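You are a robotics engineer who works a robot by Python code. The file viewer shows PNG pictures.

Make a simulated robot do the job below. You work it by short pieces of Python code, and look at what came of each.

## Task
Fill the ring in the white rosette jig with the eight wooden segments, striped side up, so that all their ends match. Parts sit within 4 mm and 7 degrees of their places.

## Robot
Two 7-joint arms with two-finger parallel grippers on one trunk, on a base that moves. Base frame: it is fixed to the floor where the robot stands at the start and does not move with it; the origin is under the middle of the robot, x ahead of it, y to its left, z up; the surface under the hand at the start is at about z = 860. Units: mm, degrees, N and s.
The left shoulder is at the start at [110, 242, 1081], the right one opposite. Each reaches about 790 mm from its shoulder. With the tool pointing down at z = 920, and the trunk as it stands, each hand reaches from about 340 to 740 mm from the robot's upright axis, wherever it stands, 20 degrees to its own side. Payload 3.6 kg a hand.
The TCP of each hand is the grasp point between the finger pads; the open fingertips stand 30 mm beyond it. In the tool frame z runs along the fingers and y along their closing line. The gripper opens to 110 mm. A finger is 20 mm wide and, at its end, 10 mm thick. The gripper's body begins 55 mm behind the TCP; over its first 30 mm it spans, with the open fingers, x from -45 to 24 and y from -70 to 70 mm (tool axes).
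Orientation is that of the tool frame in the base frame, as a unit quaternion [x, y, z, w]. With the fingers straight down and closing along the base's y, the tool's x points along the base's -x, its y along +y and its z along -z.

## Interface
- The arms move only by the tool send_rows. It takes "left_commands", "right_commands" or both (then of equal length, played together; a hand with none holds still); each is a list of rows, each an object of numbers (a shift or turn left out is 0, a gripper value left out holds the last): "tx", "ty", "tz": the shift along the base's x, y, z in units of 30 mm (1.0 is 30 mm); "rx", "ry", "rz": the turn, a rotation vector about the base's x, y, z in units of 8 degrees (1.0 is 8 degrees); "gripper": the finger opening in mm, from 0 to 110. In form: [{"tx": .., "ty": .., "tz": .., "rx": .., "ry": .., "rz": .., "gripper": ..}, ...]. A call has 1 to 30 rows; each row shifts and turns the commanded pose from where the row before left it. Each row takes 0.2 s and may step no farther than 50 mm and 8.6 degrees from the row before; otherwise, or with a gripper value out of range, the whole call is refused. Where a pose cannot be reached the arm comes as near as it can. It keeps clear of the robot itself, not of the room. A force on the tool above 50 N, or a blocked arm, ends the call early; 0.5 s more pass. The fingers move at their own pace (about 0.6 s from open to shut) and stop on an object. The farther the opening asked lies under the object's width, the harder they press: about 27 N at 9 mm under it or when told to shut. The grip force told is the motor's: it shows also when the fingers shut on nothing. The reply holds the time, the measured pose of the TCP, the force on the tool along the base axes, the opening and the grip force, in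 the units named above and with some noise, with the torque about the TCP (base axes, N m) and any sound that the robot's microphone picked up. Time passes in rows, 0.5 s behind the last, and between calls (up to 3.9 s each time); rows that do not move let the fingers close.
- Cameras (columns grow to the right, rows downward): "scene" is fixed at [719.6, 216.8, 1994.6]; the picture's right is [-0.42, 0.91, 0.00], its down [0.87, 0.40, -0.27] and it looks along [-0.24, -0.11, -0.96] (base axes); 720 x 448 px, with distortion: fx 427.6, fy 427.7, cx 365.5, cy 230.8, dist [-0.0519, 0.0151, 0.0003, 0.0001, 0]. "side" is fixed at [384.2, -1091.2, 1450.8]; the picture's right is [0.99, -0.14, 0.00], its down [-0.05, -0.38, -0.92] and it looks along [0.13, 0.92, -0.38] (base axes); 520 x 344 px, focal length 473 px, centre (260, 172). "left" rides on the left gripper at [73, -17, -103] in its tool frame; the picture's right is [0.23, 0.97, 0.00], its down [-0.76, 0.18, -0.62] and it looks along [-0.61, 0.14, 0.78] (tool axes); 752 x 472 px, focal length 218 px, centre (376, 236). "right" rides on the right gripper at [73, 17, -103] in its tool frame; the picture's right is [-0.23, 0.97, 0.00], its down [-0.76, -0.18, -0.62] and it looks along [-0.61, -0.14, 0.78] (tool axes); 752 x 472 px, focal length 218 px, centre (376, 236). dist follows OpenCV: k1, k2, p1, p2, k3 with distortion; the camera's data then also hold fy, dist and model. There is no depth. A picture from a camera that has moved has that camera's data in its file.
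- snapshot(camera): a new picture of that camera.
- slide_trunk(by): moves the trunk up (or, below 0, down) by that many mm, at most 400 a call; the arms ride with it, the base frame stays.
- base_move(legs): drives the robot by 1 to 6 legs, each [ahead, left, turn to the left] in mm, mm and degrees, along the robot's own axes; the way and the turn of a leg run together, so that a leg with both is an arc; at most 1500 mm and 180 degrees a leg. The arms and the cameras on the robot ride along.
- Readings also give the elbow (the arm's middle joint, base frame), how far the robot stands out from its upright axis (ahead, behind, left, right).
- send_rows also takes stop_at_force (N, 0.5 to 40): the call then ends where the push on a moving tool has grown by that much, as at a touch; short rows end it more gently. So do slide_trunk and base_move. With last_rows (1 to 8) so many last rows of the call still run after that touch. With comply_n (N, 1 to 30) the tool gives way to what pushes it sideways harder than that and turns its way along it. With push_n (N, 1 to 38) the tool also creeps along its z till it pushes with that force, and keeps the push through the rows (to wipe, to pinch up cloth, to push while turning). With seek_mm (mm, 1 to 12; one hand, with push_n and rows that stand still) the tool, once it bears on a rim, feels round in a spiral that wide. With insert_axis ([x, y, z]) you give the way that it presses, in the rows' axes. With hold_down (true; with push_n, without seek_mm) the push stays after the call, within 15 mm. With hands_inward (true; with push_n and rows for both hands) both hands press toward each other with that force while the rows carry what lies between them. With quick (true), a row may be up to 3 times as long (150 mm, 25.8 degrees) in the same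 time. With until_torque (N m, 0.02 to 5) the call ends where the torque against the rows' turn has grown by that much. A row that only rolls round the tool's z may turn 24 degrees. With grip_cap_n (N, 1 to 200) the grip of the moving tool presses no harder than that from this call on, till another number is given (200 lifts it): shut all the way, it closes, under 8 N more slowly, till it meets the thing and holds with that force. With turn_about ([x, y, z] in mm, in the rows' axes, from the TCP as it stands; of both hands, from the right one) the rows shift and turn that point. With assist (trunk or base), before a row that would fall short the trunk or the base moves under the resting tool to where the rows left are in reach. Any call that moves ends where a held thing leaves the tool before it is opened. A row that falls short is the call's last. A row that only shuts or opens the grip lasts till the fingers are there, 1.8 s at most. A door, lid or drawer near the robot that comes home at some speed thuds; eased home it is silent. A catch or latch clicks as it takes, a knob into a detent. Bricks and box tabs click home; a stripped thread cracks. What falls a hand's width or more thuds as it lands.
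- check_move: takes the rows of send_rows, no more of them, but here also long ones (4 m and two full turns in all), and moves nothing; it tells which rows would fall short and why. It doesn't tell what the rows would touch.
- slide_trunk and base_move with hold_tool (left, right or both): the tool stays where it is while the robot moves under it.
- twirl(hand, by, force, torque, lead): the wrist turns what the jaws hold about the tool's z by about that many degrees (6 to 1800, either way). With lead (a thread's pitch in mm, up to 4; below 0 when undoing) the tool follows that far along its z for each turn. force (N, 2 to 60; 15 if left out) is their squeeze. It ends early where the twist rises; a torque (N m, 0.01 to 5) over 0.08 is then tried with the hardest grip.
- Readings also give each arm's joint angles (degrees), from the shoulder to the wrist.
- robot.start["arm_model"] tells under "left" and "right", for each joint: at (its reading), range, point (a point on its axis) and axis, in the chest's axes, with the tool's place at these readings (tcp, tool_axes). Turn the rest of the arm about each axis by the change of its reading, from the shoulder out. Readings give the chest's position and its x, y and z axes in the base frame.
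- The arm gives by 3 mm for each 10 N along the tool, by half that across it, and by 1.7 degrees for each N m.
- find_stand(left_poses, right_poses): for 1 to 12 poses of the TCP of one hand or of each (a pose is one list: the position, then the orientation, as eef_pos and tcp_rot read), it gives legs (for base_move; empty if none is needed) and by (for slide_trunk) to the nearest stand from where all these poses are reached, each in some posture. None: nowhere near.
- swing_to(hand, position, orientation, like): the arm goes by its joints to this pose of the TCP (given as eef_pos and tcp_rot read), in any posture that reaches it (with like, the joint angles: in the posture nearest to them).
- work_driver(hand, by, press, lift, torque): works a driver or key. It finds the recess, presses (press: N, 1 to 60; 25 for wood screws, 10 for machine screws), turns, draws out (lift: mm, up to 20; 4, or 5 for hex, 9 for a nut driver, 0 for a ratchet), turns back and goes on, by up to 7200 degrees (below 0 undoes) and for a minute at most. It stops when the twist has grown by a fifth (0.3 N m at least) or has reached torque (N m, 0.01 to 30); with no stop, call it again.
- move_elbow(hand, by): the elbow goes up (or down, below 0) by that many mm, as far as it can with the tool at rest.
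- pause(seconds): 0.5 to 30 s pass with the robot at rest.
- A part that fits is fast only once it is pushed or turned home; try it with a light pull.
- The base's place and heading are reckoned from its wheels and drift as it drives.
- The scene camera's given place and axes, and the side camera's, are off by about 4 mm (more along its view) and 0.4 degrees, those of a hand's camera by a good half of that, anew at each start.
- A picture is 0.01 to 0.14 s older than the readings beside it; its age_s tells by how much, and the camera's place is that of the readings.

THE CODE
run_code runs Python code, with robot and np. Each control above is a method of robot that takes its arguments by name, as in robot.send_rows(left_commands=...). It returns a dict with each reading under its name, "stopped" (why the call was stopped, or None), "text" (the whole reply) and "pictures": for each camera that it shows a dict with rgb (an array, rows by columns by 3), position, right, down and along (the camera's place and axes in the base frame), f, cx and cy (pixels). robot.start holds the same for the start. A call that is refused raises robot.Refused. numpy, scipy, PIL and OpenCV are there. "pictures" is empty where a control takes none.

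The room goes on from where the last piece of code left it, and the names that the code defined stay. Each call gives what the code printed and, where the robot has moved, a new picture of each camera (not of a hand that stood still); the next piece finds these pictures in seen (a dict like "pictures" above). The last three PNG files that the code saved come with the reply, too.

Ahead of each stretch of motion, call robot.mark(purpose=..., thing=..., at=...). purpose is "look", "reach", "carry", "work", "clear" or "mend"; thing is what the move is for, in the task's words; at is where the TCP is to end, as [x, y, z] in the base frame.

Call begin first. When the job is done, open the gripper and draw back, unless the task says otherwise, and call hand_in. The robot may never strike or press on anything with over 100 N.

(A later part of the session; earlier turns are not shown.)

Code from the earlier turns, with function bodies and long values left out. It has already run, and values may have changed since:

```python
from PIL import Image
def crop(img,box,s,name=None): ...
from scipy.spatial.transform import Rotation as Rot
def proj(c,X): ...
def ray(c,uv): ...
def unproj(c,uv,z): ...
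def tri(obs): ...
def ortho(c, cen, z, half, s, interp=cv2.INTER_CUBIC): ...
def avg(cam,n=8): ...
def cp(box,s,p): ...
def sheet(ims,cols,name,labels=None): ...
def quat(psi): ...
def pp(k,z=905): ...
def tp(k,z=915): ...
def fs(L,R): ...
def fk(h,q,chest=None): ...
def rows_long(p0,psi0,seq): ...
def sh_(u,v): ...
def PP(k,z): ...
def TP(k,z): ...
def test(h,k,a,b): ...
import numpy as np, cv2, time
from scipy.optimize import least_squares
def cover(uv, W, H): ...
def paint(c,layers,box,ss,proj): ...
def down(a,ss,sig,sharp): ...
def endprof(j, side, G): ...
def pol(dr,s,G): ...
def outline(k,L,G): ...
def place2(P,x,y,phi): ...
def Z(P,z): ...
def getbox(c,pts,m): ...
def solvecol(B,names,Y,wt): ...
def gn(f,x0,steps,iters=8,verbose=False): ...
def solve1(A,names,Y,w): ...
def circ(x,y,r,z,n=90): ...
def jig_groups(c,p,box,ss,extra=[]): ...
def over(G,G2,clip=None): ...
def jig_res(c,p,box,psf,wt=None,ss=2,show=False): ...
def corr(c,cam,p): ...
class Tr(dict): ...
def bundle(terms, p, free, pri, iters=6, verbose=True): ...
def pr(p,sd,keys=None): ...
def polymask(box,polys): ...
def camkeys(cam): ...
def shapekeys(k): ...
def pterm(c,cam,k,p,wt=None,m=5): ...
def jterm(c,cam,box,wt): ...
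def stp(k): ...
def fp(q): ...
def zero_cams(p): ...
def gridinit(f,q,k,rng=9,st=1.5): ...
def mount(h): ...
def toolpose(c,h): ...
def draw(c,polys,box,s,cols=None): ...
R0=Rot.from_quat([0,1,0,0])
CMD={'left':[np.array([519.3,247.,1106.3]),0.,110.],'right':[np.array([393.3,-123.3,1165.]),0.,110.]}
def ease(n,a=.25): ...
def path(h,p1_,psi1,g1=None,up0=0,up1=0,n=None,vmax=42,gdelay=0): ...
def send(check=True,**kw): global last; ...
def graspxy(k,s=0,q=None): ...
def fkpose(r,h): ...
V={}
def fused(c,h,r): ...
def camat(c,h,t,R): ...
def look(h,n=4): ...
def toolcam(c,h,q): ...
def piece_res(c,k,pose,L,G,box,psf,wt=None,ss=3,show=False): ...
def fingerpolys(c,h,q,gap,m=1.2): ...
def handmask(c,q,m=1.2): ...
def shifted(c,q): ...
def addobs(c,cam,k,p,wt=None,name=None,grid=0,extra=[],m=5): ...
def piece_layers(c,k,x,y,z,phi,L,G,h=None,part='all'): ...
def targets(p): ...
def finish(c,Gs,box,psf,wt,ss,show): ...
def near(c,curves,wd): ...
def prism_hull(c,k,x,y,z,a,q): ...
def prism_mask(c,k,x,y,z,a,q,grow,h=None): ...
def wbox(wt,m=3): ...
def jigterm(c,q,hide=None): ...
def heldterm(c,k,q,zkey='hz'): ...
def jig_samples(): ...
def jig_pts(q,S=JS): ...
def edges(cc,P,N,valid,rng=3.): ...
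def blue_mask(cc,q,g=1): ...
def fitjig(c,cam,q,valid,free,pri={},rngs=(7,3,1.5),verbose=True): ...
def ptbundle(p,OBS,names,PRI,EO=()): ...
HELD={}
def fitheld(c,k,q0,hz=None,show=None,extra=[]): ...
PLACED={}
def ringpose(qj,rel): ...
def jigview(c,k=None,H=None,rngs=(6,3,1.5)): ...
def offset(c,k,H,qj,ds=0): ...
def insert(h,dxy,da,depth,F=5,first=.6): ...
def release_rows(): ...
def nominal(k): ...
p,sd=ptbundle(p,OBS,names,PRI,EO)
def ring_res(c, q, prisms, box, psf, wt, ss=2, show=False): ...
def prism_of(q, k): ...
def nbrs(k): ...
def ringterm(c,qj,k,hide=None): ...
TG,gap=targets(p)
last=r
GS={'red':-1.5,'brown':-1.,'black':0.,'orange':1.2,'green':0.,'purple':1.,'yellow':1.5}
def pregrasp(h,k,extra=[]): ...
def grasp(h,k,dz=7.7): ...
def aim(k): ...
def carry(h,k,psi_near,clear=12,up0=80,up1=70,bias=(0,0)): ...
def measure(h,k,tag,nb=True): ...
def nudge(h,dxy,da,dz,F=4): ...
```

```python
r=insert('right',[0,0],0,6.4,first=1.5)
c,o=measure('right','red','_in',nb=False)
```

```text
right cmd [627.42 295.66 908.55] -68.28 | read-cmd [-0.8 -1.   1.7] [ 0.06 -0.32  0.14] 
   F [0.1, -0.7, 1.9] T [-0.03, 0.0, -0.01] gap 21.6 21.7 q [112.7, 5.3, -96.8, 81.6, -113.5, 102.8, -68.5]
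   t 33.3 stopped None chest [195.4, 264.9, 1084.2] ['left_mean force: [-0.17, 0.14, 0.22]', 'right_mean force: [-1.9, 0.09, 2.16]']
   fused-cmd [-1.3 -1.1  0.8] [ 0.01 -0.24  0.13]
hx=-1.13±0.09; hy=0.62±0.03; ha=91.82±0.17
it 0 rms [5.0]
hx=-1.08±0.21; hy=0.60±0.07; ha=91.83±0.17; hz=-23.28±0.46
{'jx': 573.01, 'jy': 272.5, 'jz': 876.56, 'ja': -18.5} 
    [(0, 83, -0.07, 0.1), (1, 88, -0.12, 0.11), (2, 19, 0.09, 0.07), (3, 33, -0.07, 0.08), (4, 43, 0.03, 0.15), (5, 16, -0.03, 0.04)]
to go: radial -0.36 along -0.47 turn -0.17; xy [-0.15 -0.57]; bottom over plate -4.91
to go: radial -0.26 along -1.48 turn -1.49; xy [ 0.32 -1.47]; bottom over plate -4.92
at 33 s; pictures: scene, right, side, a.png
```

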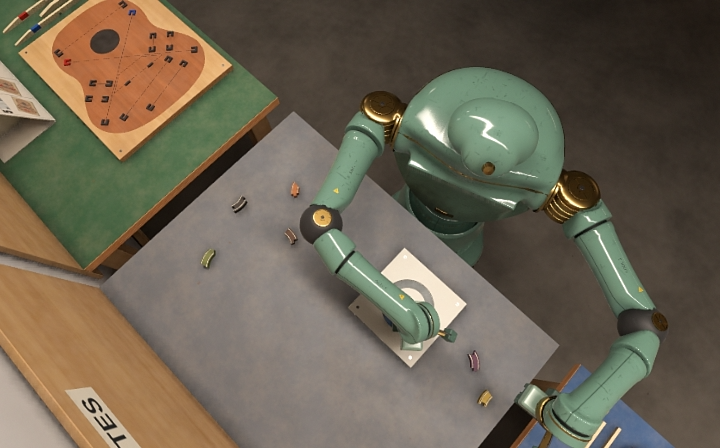

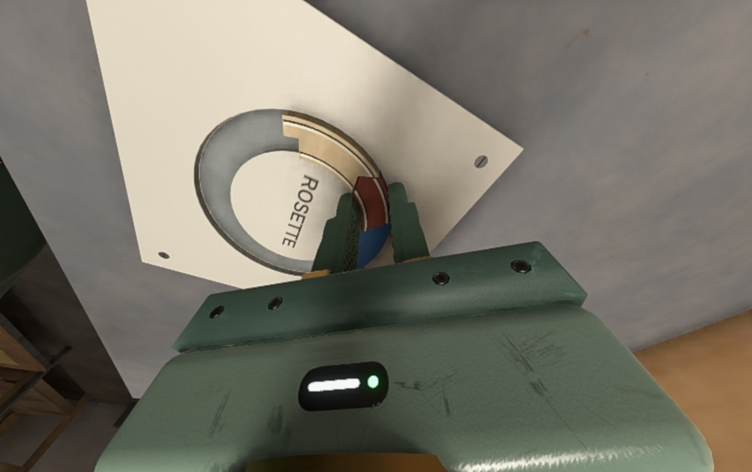

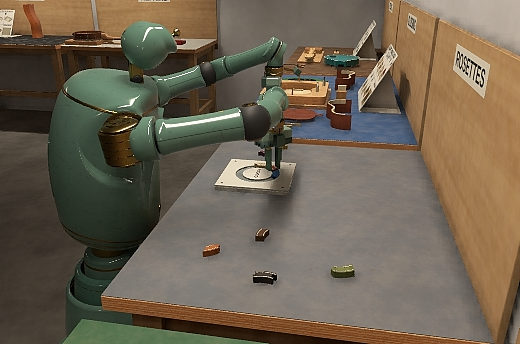

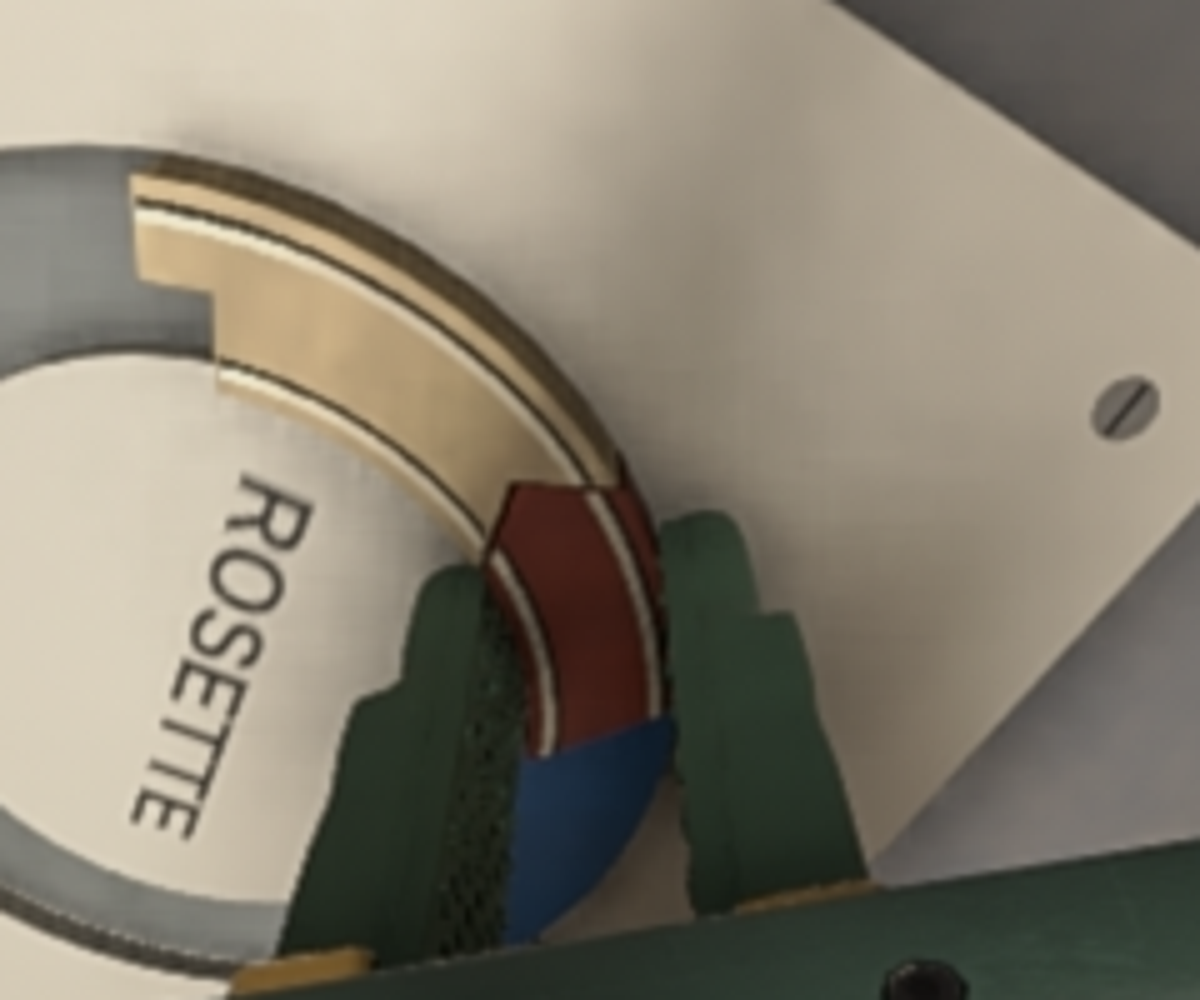

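```python
def release_to(h,k,knext,psi_near,up0=80,up1=70):
    PLACED[k]=nominal(k)
    robot.mark(purpose='clear',thing=k+' wooden segment',at=[float(v) for v in CMD[h][0]+[0,0,22]])
    r=send(**{h:[dict(gripper=40.),dict(tz=.2),dict(tz=.55)]})
    if r is None or r['stopped']: return
    xy,a=graspxy(knext,GS[knext]); psi=a+90; psi+=180*round((psi_near-psi)/180); tgt=[*xy,925.]
    robot.mark(purpose='reach',thing=knext+' wooden segment',at=[float(v) for v in tgt])
    rows=path(h,np.array(tgt)-BIAS[h],psi,up0=up0-25,up1=up1,vmax=40); print(len(rows),'rows')
    return send(**{h:rows})
BIAS={'right':np.array([-1.7,-1.,0]),'left':np.array([-1.3,-.5,0])}
def survey(h,ks,update=True,extra=[]):
    c=look(h,8); qj,e=jigview(c); ims=[]
    for k in ks:
        T=ringterm(c,qj,k); q,sd=bundle([T],p,{k+s:.05 for s in(('_s','_r','_t') if k!='blue' else('_s','_r'))},{},10,False)
        print('   ',k,{s:f'{q[s]:.2f} ({q[s]-p[s]:+.2f})' for s in sd}); ims.append(cv2.resize(T[0](q,True),(900,250),interpolation=cv2.INTER_NEAREST))
        if update is True and k!='blue' or (update not in(True,False) and k in update): p.update({s:q[s] for s in sd})
    Image.fromarray(ortho(corr(c,h,p),(qj['jx'],qj['jy']),qj['jz']+9.2,85,5)).save('c.png'); return c,qj
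r=release_to('right','red','brown',-119)
c,q=pregrasp('right','brown',['a_step'])
_=survey('left',['blue','cream','red'],update=['red'])
```

```text
right cmd [627.42 295.66 931.05] -68.28 | read-cmd [-1.6 -1.4  1.5] [ 0.06 -0.32  0.14] 
   F [-0.3, 0.0, 0.2] T [0.02, 0.0, 0.02] gap 39.3 0.1 q [114.4, 5.2, -94.9, 80.9, -113.6, 105.9, -70.4]
   t 35.0 stopped None chest [196.0, 265.3, 1084.7] []
14 rows
right cmd [534.13 -88.6  925.  ] -120.03 | read-cmd [-2.5 -1.7  2.7] [ 0.11 -0.2  -0.06] 
   F [-0.2, -0.7, 0.4] T [0.0, -0.01, -0.01] gap 39.3 0.1 q [120.2, 77.4, -99.5, 122.8, -121.4, 113.2, -51.9]
   t 38.2 stopped None chest [195.5, 265.0, 1084.7] []
   fused-cmd [-2.8 -1.6  2.8] [ 0.11 -0.21 -0.05]
it 1 rms [1.7]
brown_x=531.48±0.02; brown_y=-91.15±0.04; brown_a=150.78±0.05; L_brown=37.90±0.08; w=10.55±0.05; a_step=4.04±0.03
   shift [-0.02, -0.93, -0.18]
   fused-cmd [-1.8 -1.6 -0.7] [ 0.07 -0.07 -0.21]
{'jx': 573.51, 'jy': 272.54, 'jz': 877.65, 'ja': -18.47} 
    [(0, 102, -0.01, 0.12), (1, 101, -0.07, 0.12), (2, 39, 0.04, 0.04), (3, 53, -0.04, 0.1), (4, 53, 0.06, 0.08), (5, 46, -0.05, 0.05)]
    blue {'blue_s': '0.73 (+0.63)', 'blue_r': '-0.06 (-0.06)'}
    cream {'cream_s': '83.99 (+0.13)', 'cream_r': '-0.58 (-0.40)', 'cream_t': '-0.08 (-0.37)'}
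    red {'red_s': '40.91 (-0.28)', 'red_r': '-0.22 (-0.22)', 'red_t': '0.21 (+0.21)'}
at 38 s; pictures: scene, right, side, a.png, c.png
```

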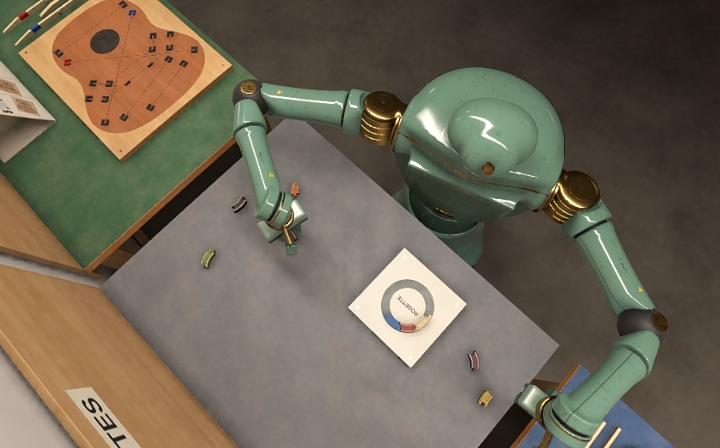

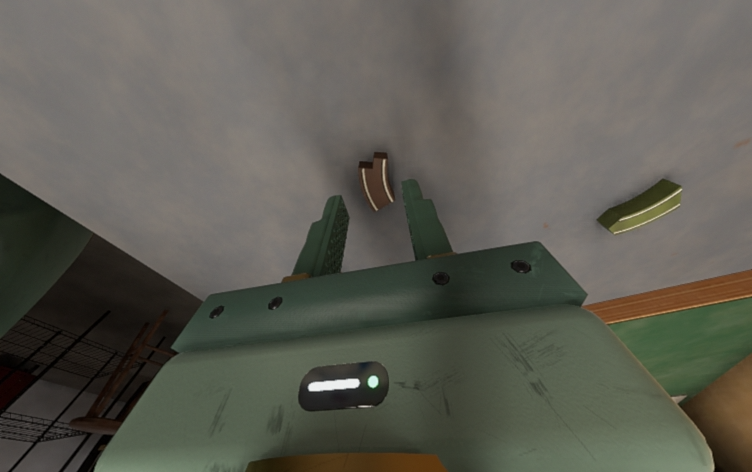

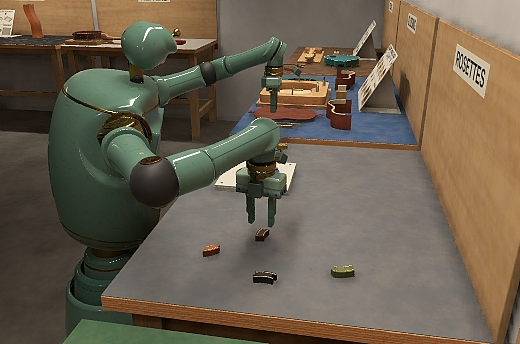

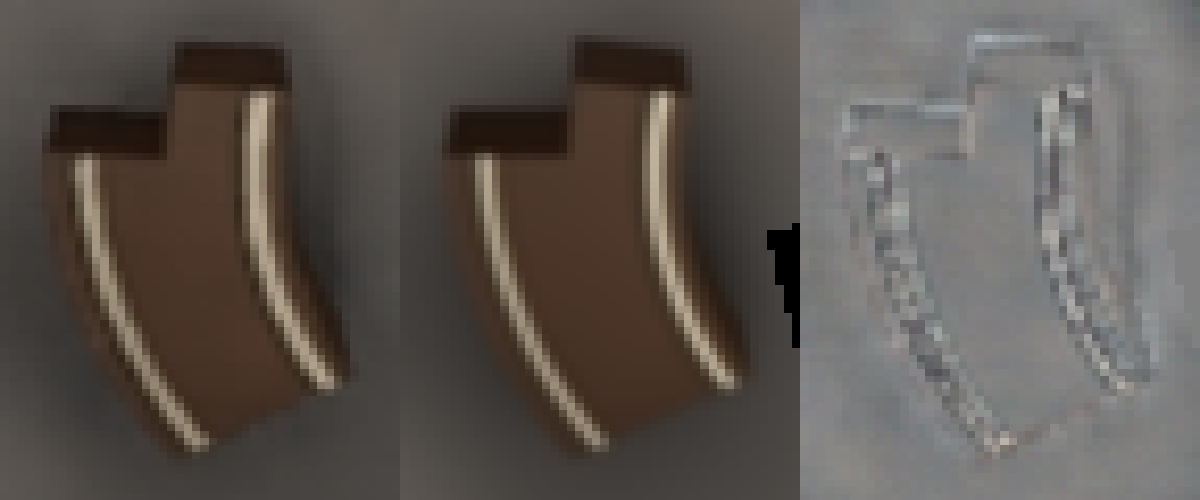

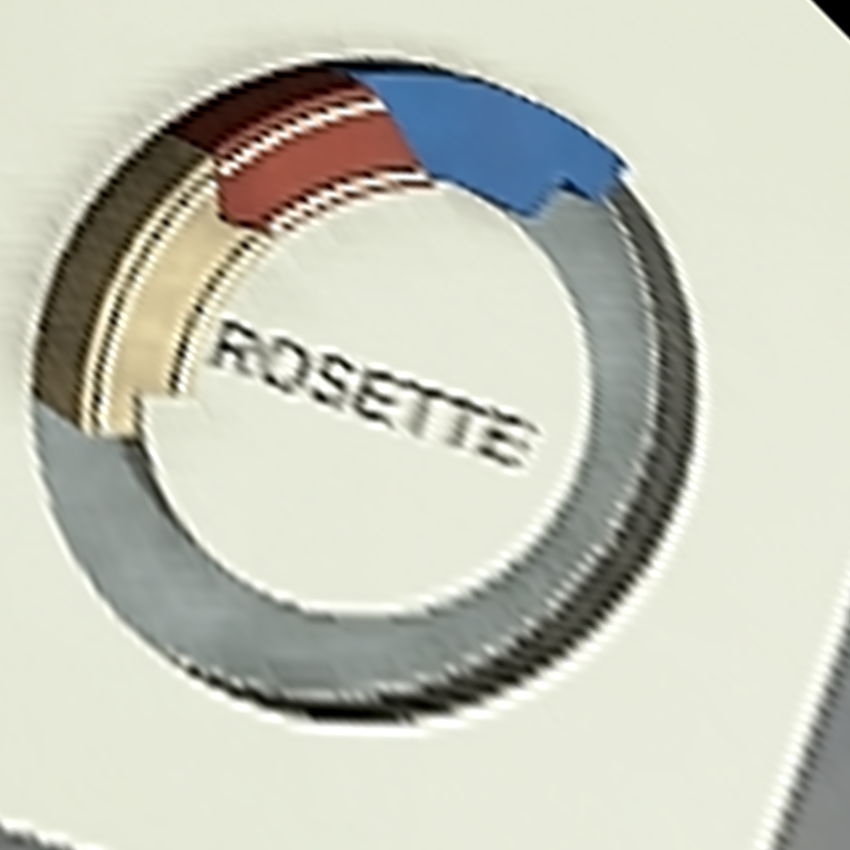

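```python
p.update(gd=5.35,hb=5.4,L_brown=37.9)
def grasp(h,k,dz=7.6):
    c=V[k+'_pre']; e=c['T']-c['cmd'][0]
    xy,a=graspxy(k,GS[k]); psi=a+90; psi+=180*round((CMD[h][1]-psi)/180); tgt=np.array([*xy,p['zt']+30+dz])
    robot.mark(purpose='reach',thing=k+' wooden segment',at=[float(v) for v in tgt])
    rows=path(h,tgt-e*.9,psi,up1=12,vmax=9)+[dict(gripper=14.),dict(tz=0.)]
    r=send(**{h:rows})
    if r is None: return
    c=V[k+'_g']=look(h,8); ha=(p[k+'_a']-psi+180)%360-180; sg=np.sign(ha); BIAS[h]=(c['T']-c['cmd'][0]+e)/2
    H0=dict(hx=sg*GS[k],hy=.6*sg,hz=p['zt']+p['h']-c['T'][2],ha=ha); print('hz',H0['hz'])
    f,_=heldterm(c,k,{**p,**H0})
    H0=min([{**H0,'hx':H0['hx']+d,'ha':H0['ha']-sg*d} for d in np.arange(-3,3.1,.75)],key=lambda s:np.sum(f({**p,**s})**2))
    A,B=fitheld(c,k,H0,show='b.png'); HELD[k]={n:.7*A[n]+.3*B[n] for n in A}
    return r
def held_ok(r,h,k): return r is not None and not r['stopped'] and 20.5<r[h+'_finger_gap']<23 and -24.5<HELD[k]['hz']<-21
r=grasp('right','brown')
if held_ok(r,'right','brown'):
    r=carry('right','brown',-163,clear=12-BIAS['right'][2]*.5,bias=BIAS['right'][:2]*.8)
    c,o=measure('right','brown','_pp')
```

```text
right cmd [534.89 -89.06 895.38] -120.21 | read-cmd [-1.8 -0.2  0.7] [ 0.01 -0.26  0.21] 
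   F [-0.8, -0.2, 0.1] T [0.0, -0.01, -0.01] gap 21.6 21.9 q [115.6, 77.4, -100.7, 122.9, -122.4, 107.3, -49.0]
   t 40.2 stopped None chest [195.7, 265.1, 1084.7] ['left_mean force: [-0.05, -0.12, -0.01]', 'right_mean force: [0.13, 0.19, 0.13]']
   fused-cmd [-1.6 -1.1  0.5] [ 0.03 -0.23  0.23]
hz -20.932652754732544
hx=1.64±0.03; hy=-0.50±0.02; ha=-88.89±0.06
it 1 rms [2.1]
hx=1.82±0.07; hy=-0.56±0.03; ha=-88.97±0.07; hz=-21.32±0.16
brown aim s 126.83 gap 0.99
18 rows
right cmd [559.78 329.84 924.5 ] -164.4 | read-cmd [-1.8 -1.3  1.3] [-0.23 -0.03 -0.09] 
   F [0.2, -0.2, -1.0] T [0.01, -0.02, -0.04] gap 21.6 21.5 q [108.4, 1.9, -87.5, 91.3, -123.6, 113.5, 36.5]
   t 43.9 stopped None chest [195.6, 265.4, 1085.1] ['left_mean force: [-0.01, -0.03, -0.19]', 'right_mean force: [0.2, -0.22, -0.32]']
   fused-cmd [-2.  -0.7  0.8] [-0.27  0.01  0.04]
hx=1.51±0.04; hy=-0.34±0.03; ha=-88.64±0.09
it 1 rms [4.2]
hx=1.23±0.15; hy=-0.26±0.05; ha=-88.64±0.09; hz=-20.64±0.22
{'jx': 572.38, 'jy': 272.53, 'jz': 877.24, 'ja': -18.59} 
    [(0, 61, -0.09, 0.1), (1, 70, -0.11, 0.08), (2, 14, 0.0, 0.06), (3, 39, -0.03, 0.13), (4, 4, -0.26, 0.02), (5, 32, 0.03, 0.05)]
   seen cream vs known {'cream_s': '0.24±0.04', 'cream_r': '-0.07±0.01', 'cream_t': '-0.41±0.03'}
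to go: radial -0.78 along 0.54 turn -0.03; xy [-0.29 -0.9 ]; bottom over plate 12.45
to go: radial -0.60 along 0.71 turn -0.30; xy [-0.51 -0.78]; bottom over plate 12.45
at 44 s; pictures: scene, right, side, b.png, a.png
```

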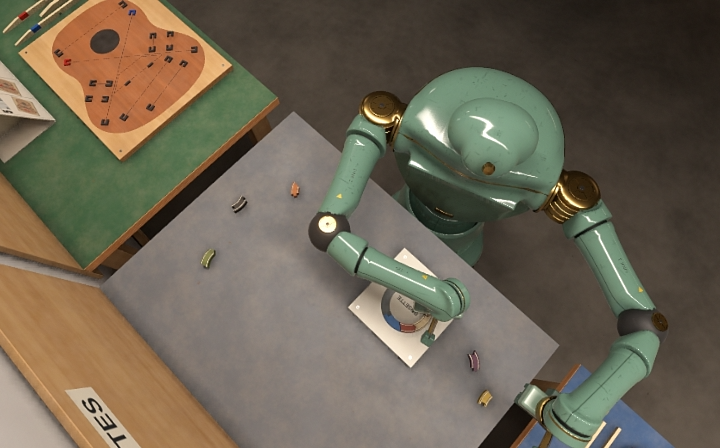

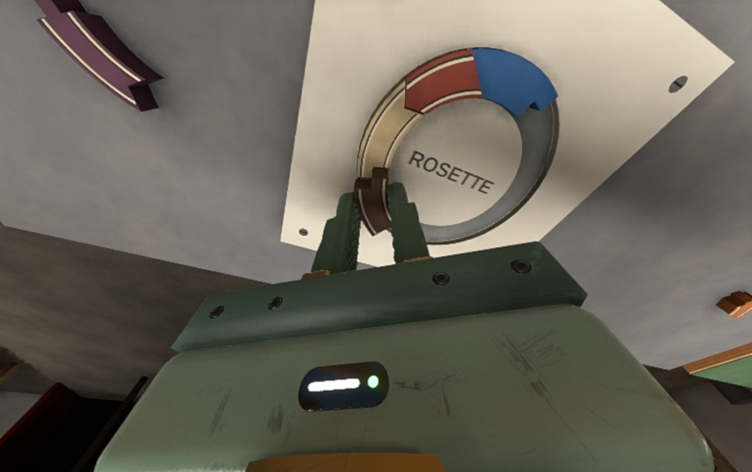

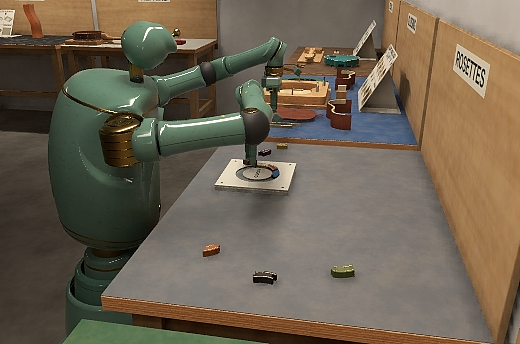

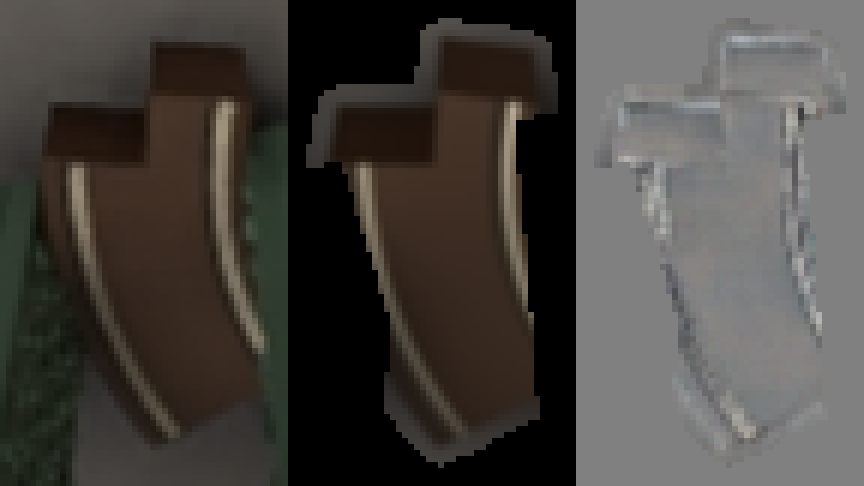

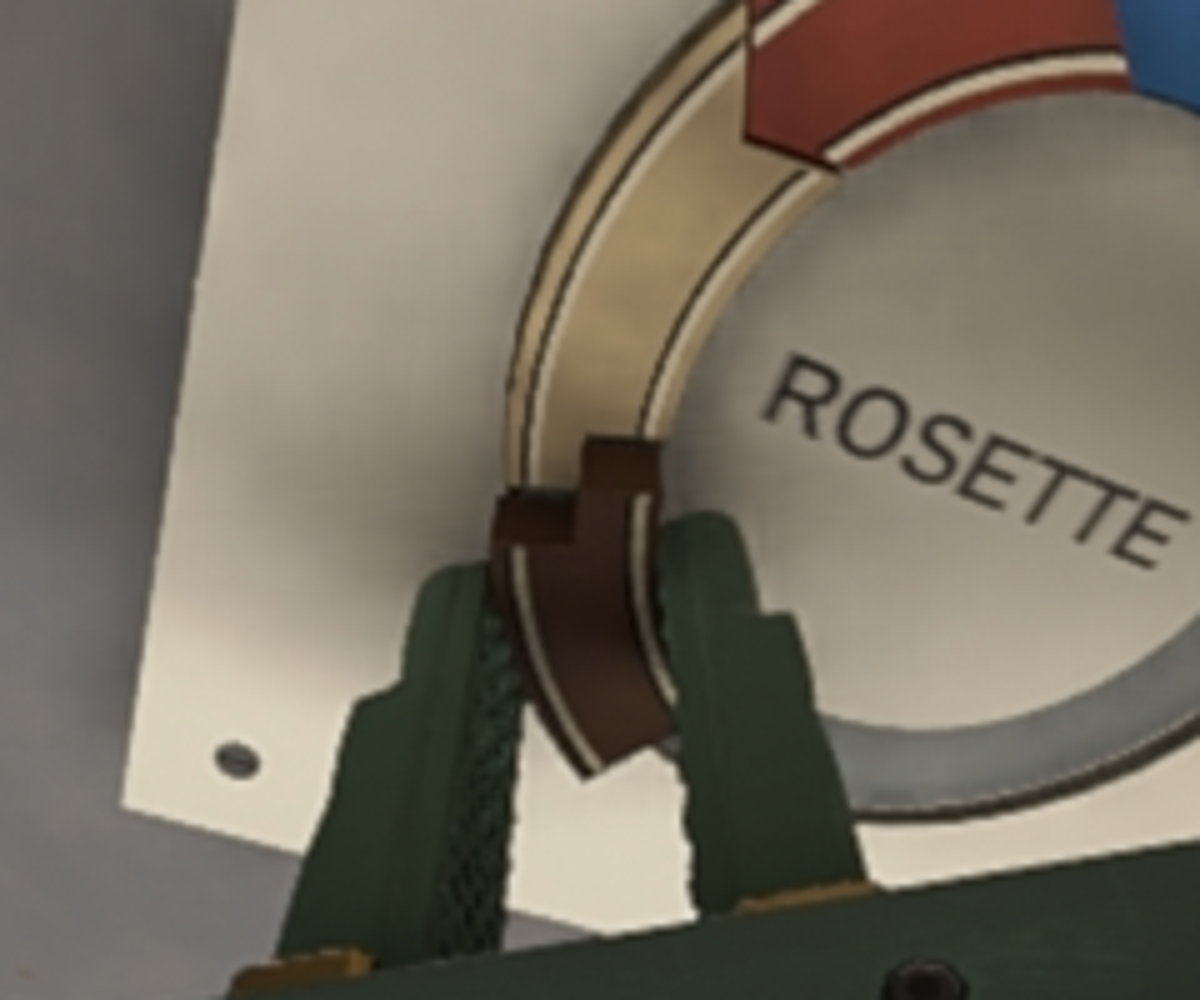

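```python
def lower(h,dxy,da,depth,F=4,first=1.2):
    n=max(1,int(np.ceil((depth-first-1.5)/3.)))
    rows=[dict(tx=float(dxy[0]/30),ty=float(dxy[1]/30),rz=float(da/8),tz=-first/30),dict(tz=-1.5/30)]+[dict(tz=float(-(depth-first-1.5)/n/30)) for _ in range(n)]+[dict(tz=0.)]*2
    r=send(**{h:rows},stop_at_force=F)
    if r and r['stopped']: CMD[h][0][2]=r[h+'_eef_pos'][2]-.5
    return r
p.update(cream_s=84.0,cream_r=-.25,cream_t=0.)
HELD['brown'].update(hx=1.62,hy=-.45,ha=-88.8)
r=lower('right',[-.47,-.8],-.05,11)
c,o=measure('right','brown','_p2')
```

```text
right cmd [559.31 329.04 913.5 ] -164.45 | read-cmd [-1.4 -0.   0.9] [-0.34 -0.05  0.08] 
   F [0.7, -2.2, 0.1] T [-0.06, -0.02, -0.04] gap 21.6 21.6 q [107.3, 1.8, -88.2, 91.6, -124.4, 112.6, 37.3]
   t 45.5 stopped None chest [195.6, 265.1, 1085.1] ['left_mean force: [-0.2, 0.37, 0.38]', 'right_mean force: [0.21, -1.53, 0.3]']
   fused-cmd [-1.9  0.3  1.1] [-0.36 -0.07  0.09]
hx=1.86±0.10; hy=-0.43±0.04; ha=-88.35±0.18
it 9 rms [5.6]
hx=6.36±0.24; hy=-1.52±0.08; ha=-88.04±0.17; hz=-26.78±0.39
{'jx': 572.78, 'jy': 272.64, 'jz': 877.47, 'ja': -18.54} 
    [(0, 47, -0.13, 0.12), (1, 70, -0.07, 0.06), (2, 10, -0.04, 0.03), (3, 38, -0.0, 0.13), (4, 4, -0.19, 0.07), (5, 32, 0.01, 0.05)]
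   seen cream vs known {'cream_s': '0.41±0.03', 'cream_r': '0.55±0.01', 'cream_t': '-0.66±0.03'}
to go: radial -0.93 along -0.01 turn -0.09; xy [ 0.28 -0.89]; bottom over plate 1.44
to go: radial -0.92 along -0.25 turn -0.54; xy [ 0.5  -0.81]; bottom over plate 1.44
at 46 s; pictures: scene, right, side, a.png
```

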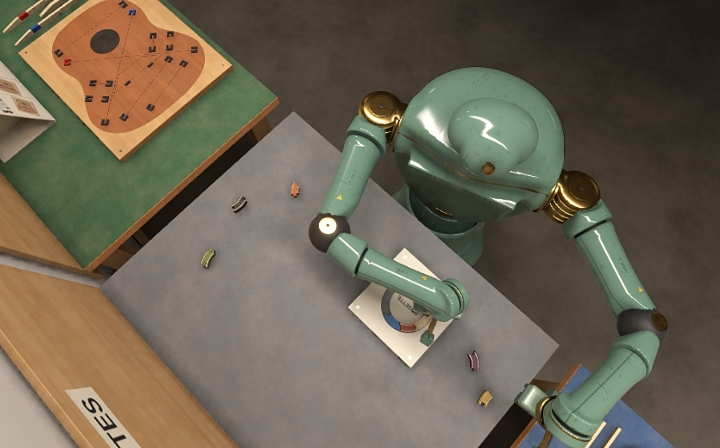

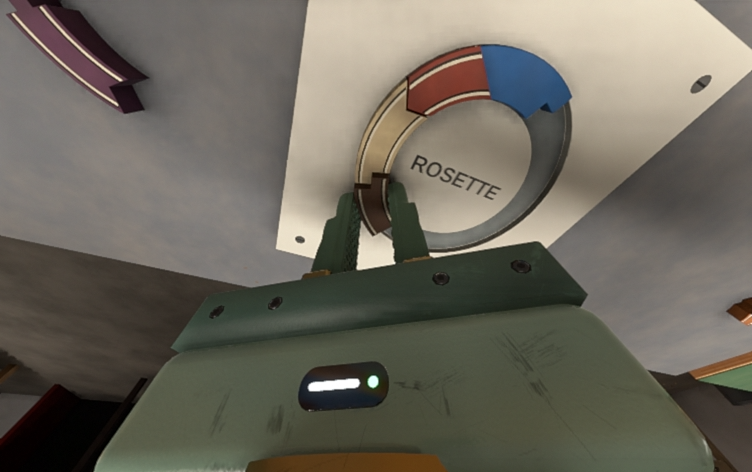

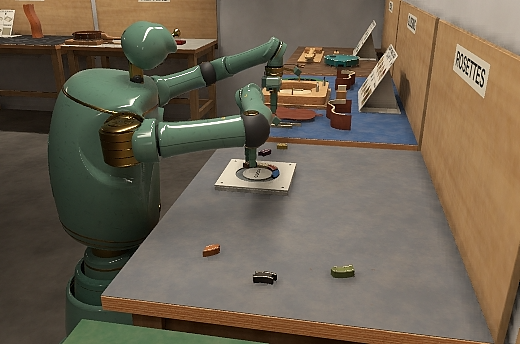

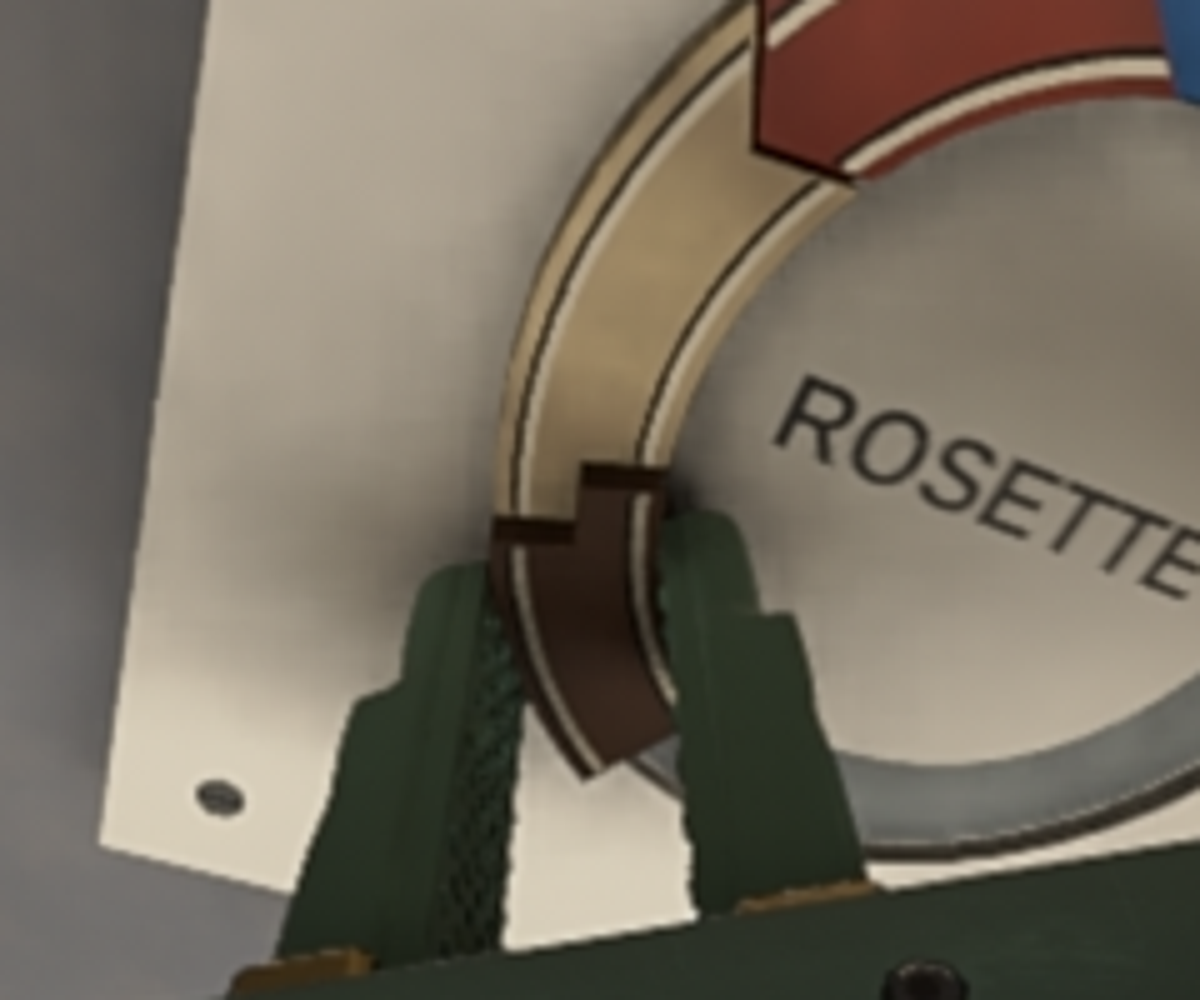

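```python
def insert(h,dxy,da,depth,F=5,first=.3):
    n=max(2,int(np.ceil((depth-first-.8)/2.)))
    rows=[dict(tx=float(dxy[0]/30),ty=float(dxy[1]/30),rz=float(da/8),tz=-first/30),dict(tz=-.8/30)]+[dict(tz=float(-(depth-first-.8)/n/30)) for _ in range(n)]+[dict(tz=0.)]*2
    r=send(**{h:rows},stop_at_force=F)
    if r and r['stopped']: CMD[h][0][2]=r[h+'_eef_pos'][2]-.5
    return r
r=insert('right',[.25,-.9],-.1,1.44+5.35+.5)
c,o=measure('right','brown','_in')
```

```text
right cmd [559.56 328.14 906.21] -164.55 | read-cmd [-2.8 -0.3  2.5] [-0.21 -0.14  0.18] 
   F [-1.5, 1.8, 0.4] T [0.08, 0.0, 0.04] gap 21.6 21.5 q [106.5, 2.4, -88.5, 92.2, -124.7, 111.8, 37.6]
   t 47.3 stopped None chest [195.5, 265.6, 1085.1] ['left_mean force: [-0.15, -0.12, 0.48]', 'right_mean force: [-0.18, 2.44, 0.75]']
   fused-cmd [-2.6 -0.1  2.2] [-0.17 -0.05  0.25]
hx=0.68±0.07; hy=-0.49±0.04; ha=-89.35±0.15
it 1 rms [5.8]
hx=0.08±0.22; hy=-0.26±0.08; ha=-89.04±0.18; hz=-19.72±0.44
{'jx': 572.28, 'jy': 272.81, 'jz': 877.63, 'ja': -18.61} 
    [(0, 43, -0.14, 0.12), (1, 69, -0.05, 0.07), (2, 6, -0.09, 0.02), (3, 38, 0.01, 0.12), (4, 5, -0.08, 0.06), (5, 30, -0.02, 0.07)]
   seen cream vs known {'cream_s': '0.43±0.03', 'cream_r': '0.41±0.01', 'cream_t': '-0.64±0.03'}
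to go: radial 0.36 along -0.42 turn -0.23; xy [0.3  0.46]; bottom over plate -4.92
to go: radial 0.33 along 0.52 turn 0.32; xy [-0.6   0.17]; bottom over plate -4.92
at 47 s; pictures: scene, right, side, a.png
```

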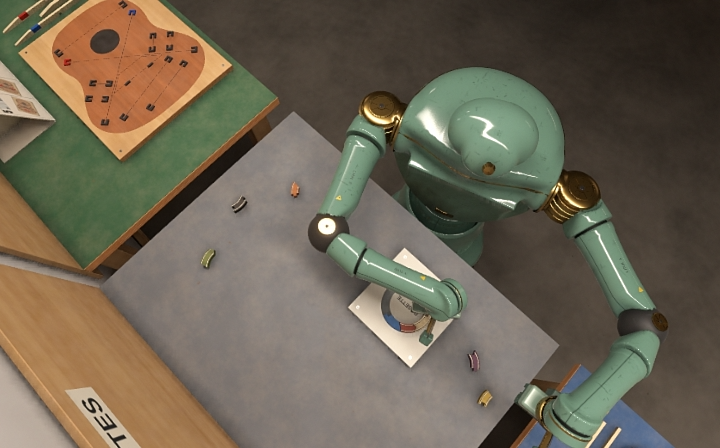

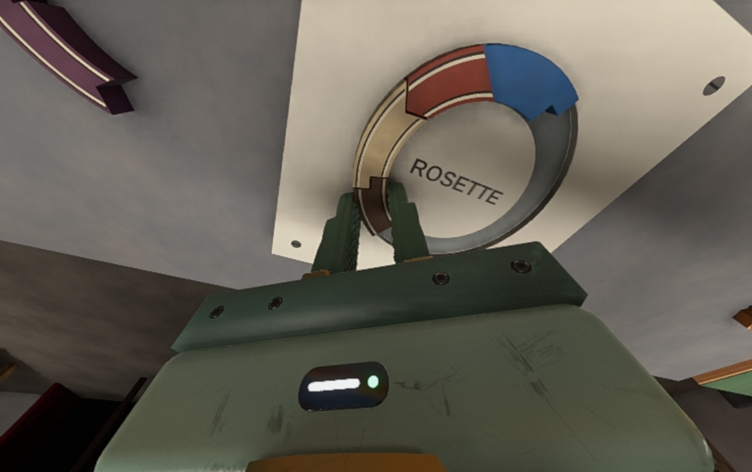

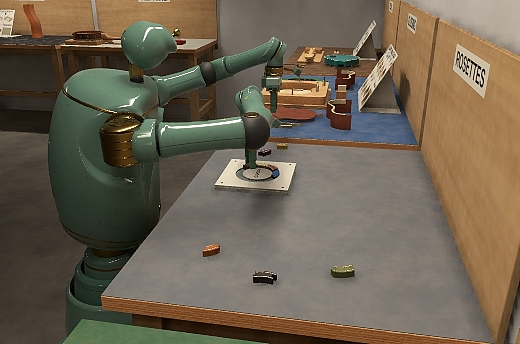

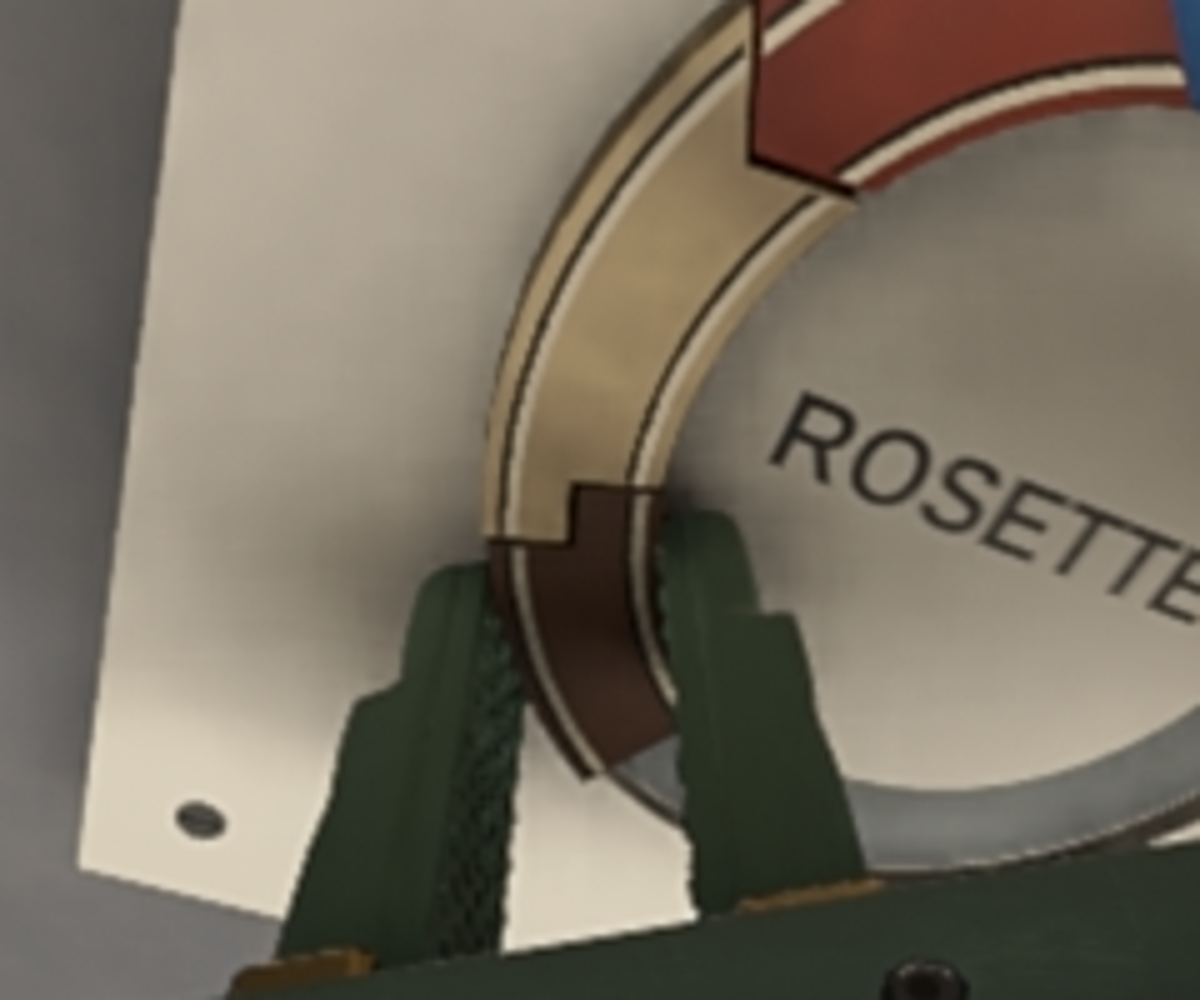

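```python
p.update(cream_s=84.35,cream_r=.15,cream_t=-.5,brown_s=127.25,brown_r=-.36,brown_t=-.2)
def ringxy(k): a=np.radians(p['ja']+TG[k]); return np.array([p['jx']+57.4*np.cos(a),p['jy']+57.4*np.sin(a)])
def test2(h,seq):
    print(robot.check_move(**{h+'_commands':rows_long(CMD[h][0],CMD[h][1],seq)})['text'])
xy,a=graspxy('black'); t=ringxy('black'); print(a,p['ja']+TG['black'])
for a0,a1 in[(-196.3,-330.6),(-16.3,-150.6)]:
    test2('right',[(CMD['right'][0]+[0,0,70],CMD['right'][1]),([*xy,960],a0),([*xy,897],a0),([*xy,960],a0),([*t,960],a1),([*t,908],a1)])
def ik(h,pos,psi,q0,chest):
    Rd=(Rot.from_euler('z',psi,degrees=True)*R0).as_matrix()
    def res(q):
        t,R,_=fk(h,q,chest); return np.r_[t-pos,Rot.from_matrix(R@Rd.T).as_rotvec(degrees=True)*5,(q[:3]-q0[:3])*.01]
    return least_squares(res,q0).x
ch=(np.array(last['chest position']),np.array(last['chest axes'])); q0=np.array(last['right_joint angles'])
print(ik('right',np.array([*t,910]),-330.6,q0+[0,10,0,0,0,0,150],ch).round(1))
print(ik('right',np.array([*xy,898]),-16.3,np.array([115.6,77.4,-100.7,122.9,-122.4,107.3,-170]),ch).round(1))
```

```text
73.78243033003432 299.47107595931664
every row is in reach
right hand would fall short: row 2, 3, 4, 5 (row 2: joint 7 at its end (1 is at the shoulder); short by 60.0 mm and 15.0 degrees; another posture of the arm reaches the last pose; with assist the robot looks for a place from which the rows are in reach)
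[ 106.3   19.6  -88.5   98.5 -124.7  112.1  193. ]
[ 116.4   93.6  -99.7  104.3 -127.   112.5 -189.9]
at 47 s; pictures: scene, side
```

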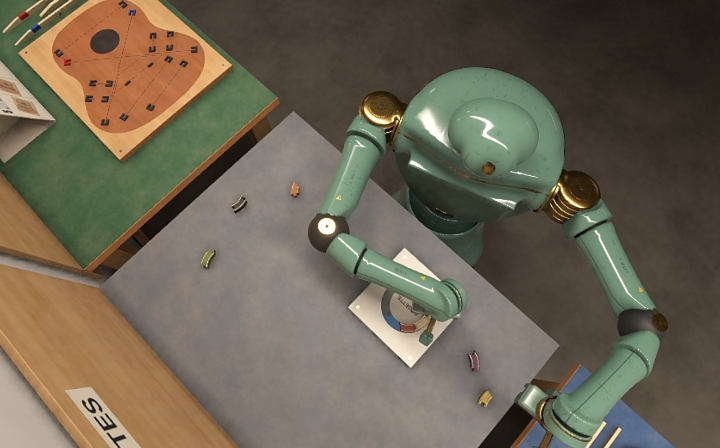

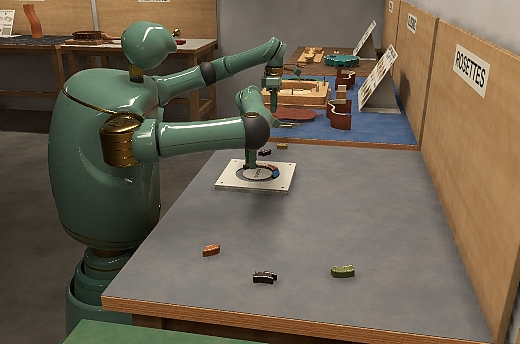

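```python
def ik7(h,pos,psi,q0,chest,j7):
    Rd=(Rot.from_euler('z',psi,degrees=True)*R0).as_matrix()
    def res(q):
        t,R,_=fk(h,q,chest); return np.r_[t-pos,Rot.from_matrix(R@Rd.T).as_rotvec(degrees=True)*5,(q[6]-j7)*.2]
    s=least_squares(res,q0); return s.x.round(1),fk(h,s.x,chest)[2][3].round(0),round(s.cost,2)
for j in(193,180,171,165): print(ik7('right',np.array([*t,910]),-330.6,np.array([106.3,19.6,-88.5,98.5,-124.7,112.1,193.]),ch,j))
for j in(-180,-171): print(ik7('right',np.array([*xy,898]),-16.3,np.array([116.4,93.6,-99.7,104.3,-127.,112.5,-189.9]),ch,j))
test2('right',[(CMD['right'][0]+[0,0,70],CMD['right'][1]),([*xy,960],-196.3),([*xy,897],-196.3),([*xy,960],-196.3),([*t,960],-330),([*t,906],-336)])
```

```text
(array([ 106.4,   19.6,  -88.5,   98.5, -124.7,  112. ,  193. ]), array([ 517.,  -54., 1090.]), np.float64(0.0))
(array([  93.6,   17.6,  -72.9,   98.5, -147.5,  132.7,  180. ]), array([ 516.,  -44., 1030.]), np.float64(0.0))
(array([  88.3,   15.7,  -66.3,   98.6, -160.3,  143.5,  171. ]), array([ 512.,  -35., 1005.]), np.float64(0.0))
(array([  85.7,   14.5,  -63. ,   98.6, -168.1,  149.9,  165. ]), array([510., -30., 993.]), np.float64(0.0))
(array([  16.9,  110.3,  -19.2,  104.3,  -97. ,   82.4, -180. ]), array([ 237., -272., 1181.]), np.float64(0.0))
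(array([  12.5,  115.1,  -19.5,  104.3,  -90. ,   75.9, -179.6]), array([ 246., -263., 1203.]), np.float64(1.47))
every row is in reach
at 47 s; pictures: scene, side
```

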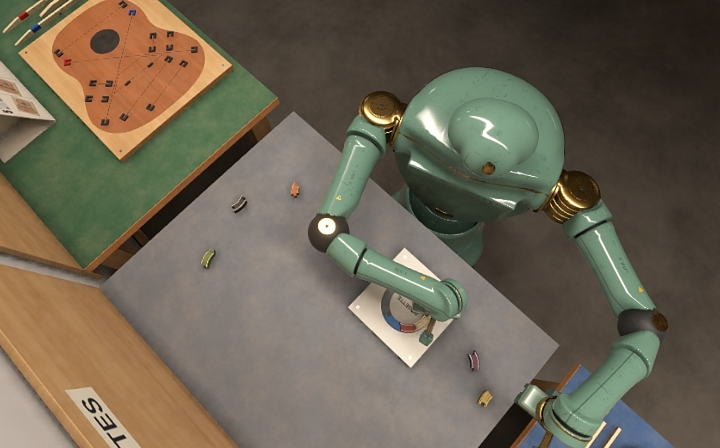

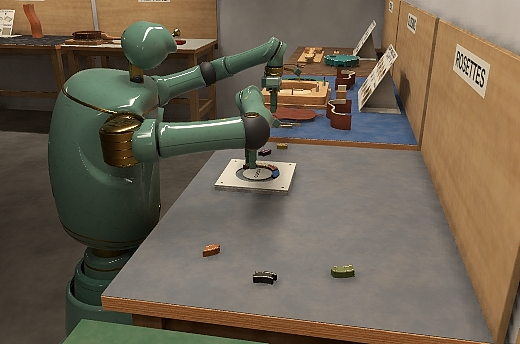

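```python
GS['black']=6.
def release_to(h,k,knext,psi_near,up0=80,up1=70):
    PLACED[k]=nominal(k)
    robot.mark(purpose='clear',thing=k+' wooden segment',at=[float(v) for v in CMD[h][0]+[0,0,22]])
    r=send(**{h:[dict(gripper=40.),dict(tz=.2),dict(tz=.55)]})
    if r is None or r['stopped']: return
    xy,a=graspxy(knext,GS[knext]); psi=a+90; psi+=180*round((psi_near-psi)/180); tgt=[*xy,922.]
    robot.mark(purpose='reach',thing=knext+' wooden segment',at=[float(v) for v in tgt])
    rows=path(h,np.array(tgt)-BIAS[h],psi,up0=up0-25,up1=up1,vmax=38)+[dict(tz=0.)]; print(len(rows),'rows')
    return send(**{h:rows})
BIAS['right']=np.array([-2,-.8,.6])
r=release_to('right','brown','black',-196)
c,q=pregrasp('right','black',['a_step','a_tab','wt'])
_=survey('left',['cream','red','brown'],update=False)
```

```text
right cmd [559.56 328.14 928.71] -164.55 | read-cmd [-2.7 -2.1  0.6] [-0.23 -0.03  0.18] 
   F [-0.2, 0.6, 1.5] T [0.04, 0.03, 0.0] gap 39.6 0.2 q [109.0, 2.4, -87.3, 92.0, -123.0, 113.6, 36.5]
   t 48.6 stopped None chest [195.6, 265.3, 1085.1] []
21 rows
right cmd [ 507.62 -262.88  921.4 ] -190.29 | read-cmd [-3.5 -1.3  1.6] [0.01 0.11 0.42] 
   F [-0.7, -0.4, -0.1] T [0.0, 0.02, -0.01] gap 39.6 0.1 q [112.4, 94.6, -91.1, 105.6, -129.2, 119.0, -19.4]
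   t 52.9 stopped None chest [195.0, 265.3, 1085.3] []
   fused-cmd [-3.8 -0.6  1.6] [-0.01  0.08  0.37]
it 9 rms [3.2]
black_x=511.98±0.06; black_y=-266.33±0.02; black_a=72.91±0.08; L_black=39.58±0.12; w=11.22±0.06; a_step=3.82±0.07; a_tab=3.15±0.09; wt=4.66±0.14
   shift [0.43, -1.77, -0.87]
   fused-cmd [-2.2 -2.1 -1.2] [ 0.09 -0.06 -0.23]
{'jx': 572.89, 'jy': 272.02, 'jz': 876.99, 'ja': -18.5} 
    [(0, 77, -0.06, 0.1), (1, 79, -0.06, 0.11), (2, 39, 0.04, 0.04), (3, 53, -0.06, 0.09), (4, 53, 0.01, 0.07), (5, 46, -0.04, 0.07)]
    cream {'cream_s': '84.46 (+0.11)', 'cream_r': '0.26 (+0.11)', 'cream_t': '-0.64 (-0.14)'}
    red {'red_s': '41.27 (+0.36)', 'red_r': '0.10 (+0.32)', 'red_t': '-0.08 (-0.28)'}
    brown {'brown_s': '127.17 (-0.08)', 'brown_r': '-0.14 (+0.22)', 'brown_t': '0.01 (+0.21)'}
at 53 s; pictures: scene, right, side, a.png, c.png
```

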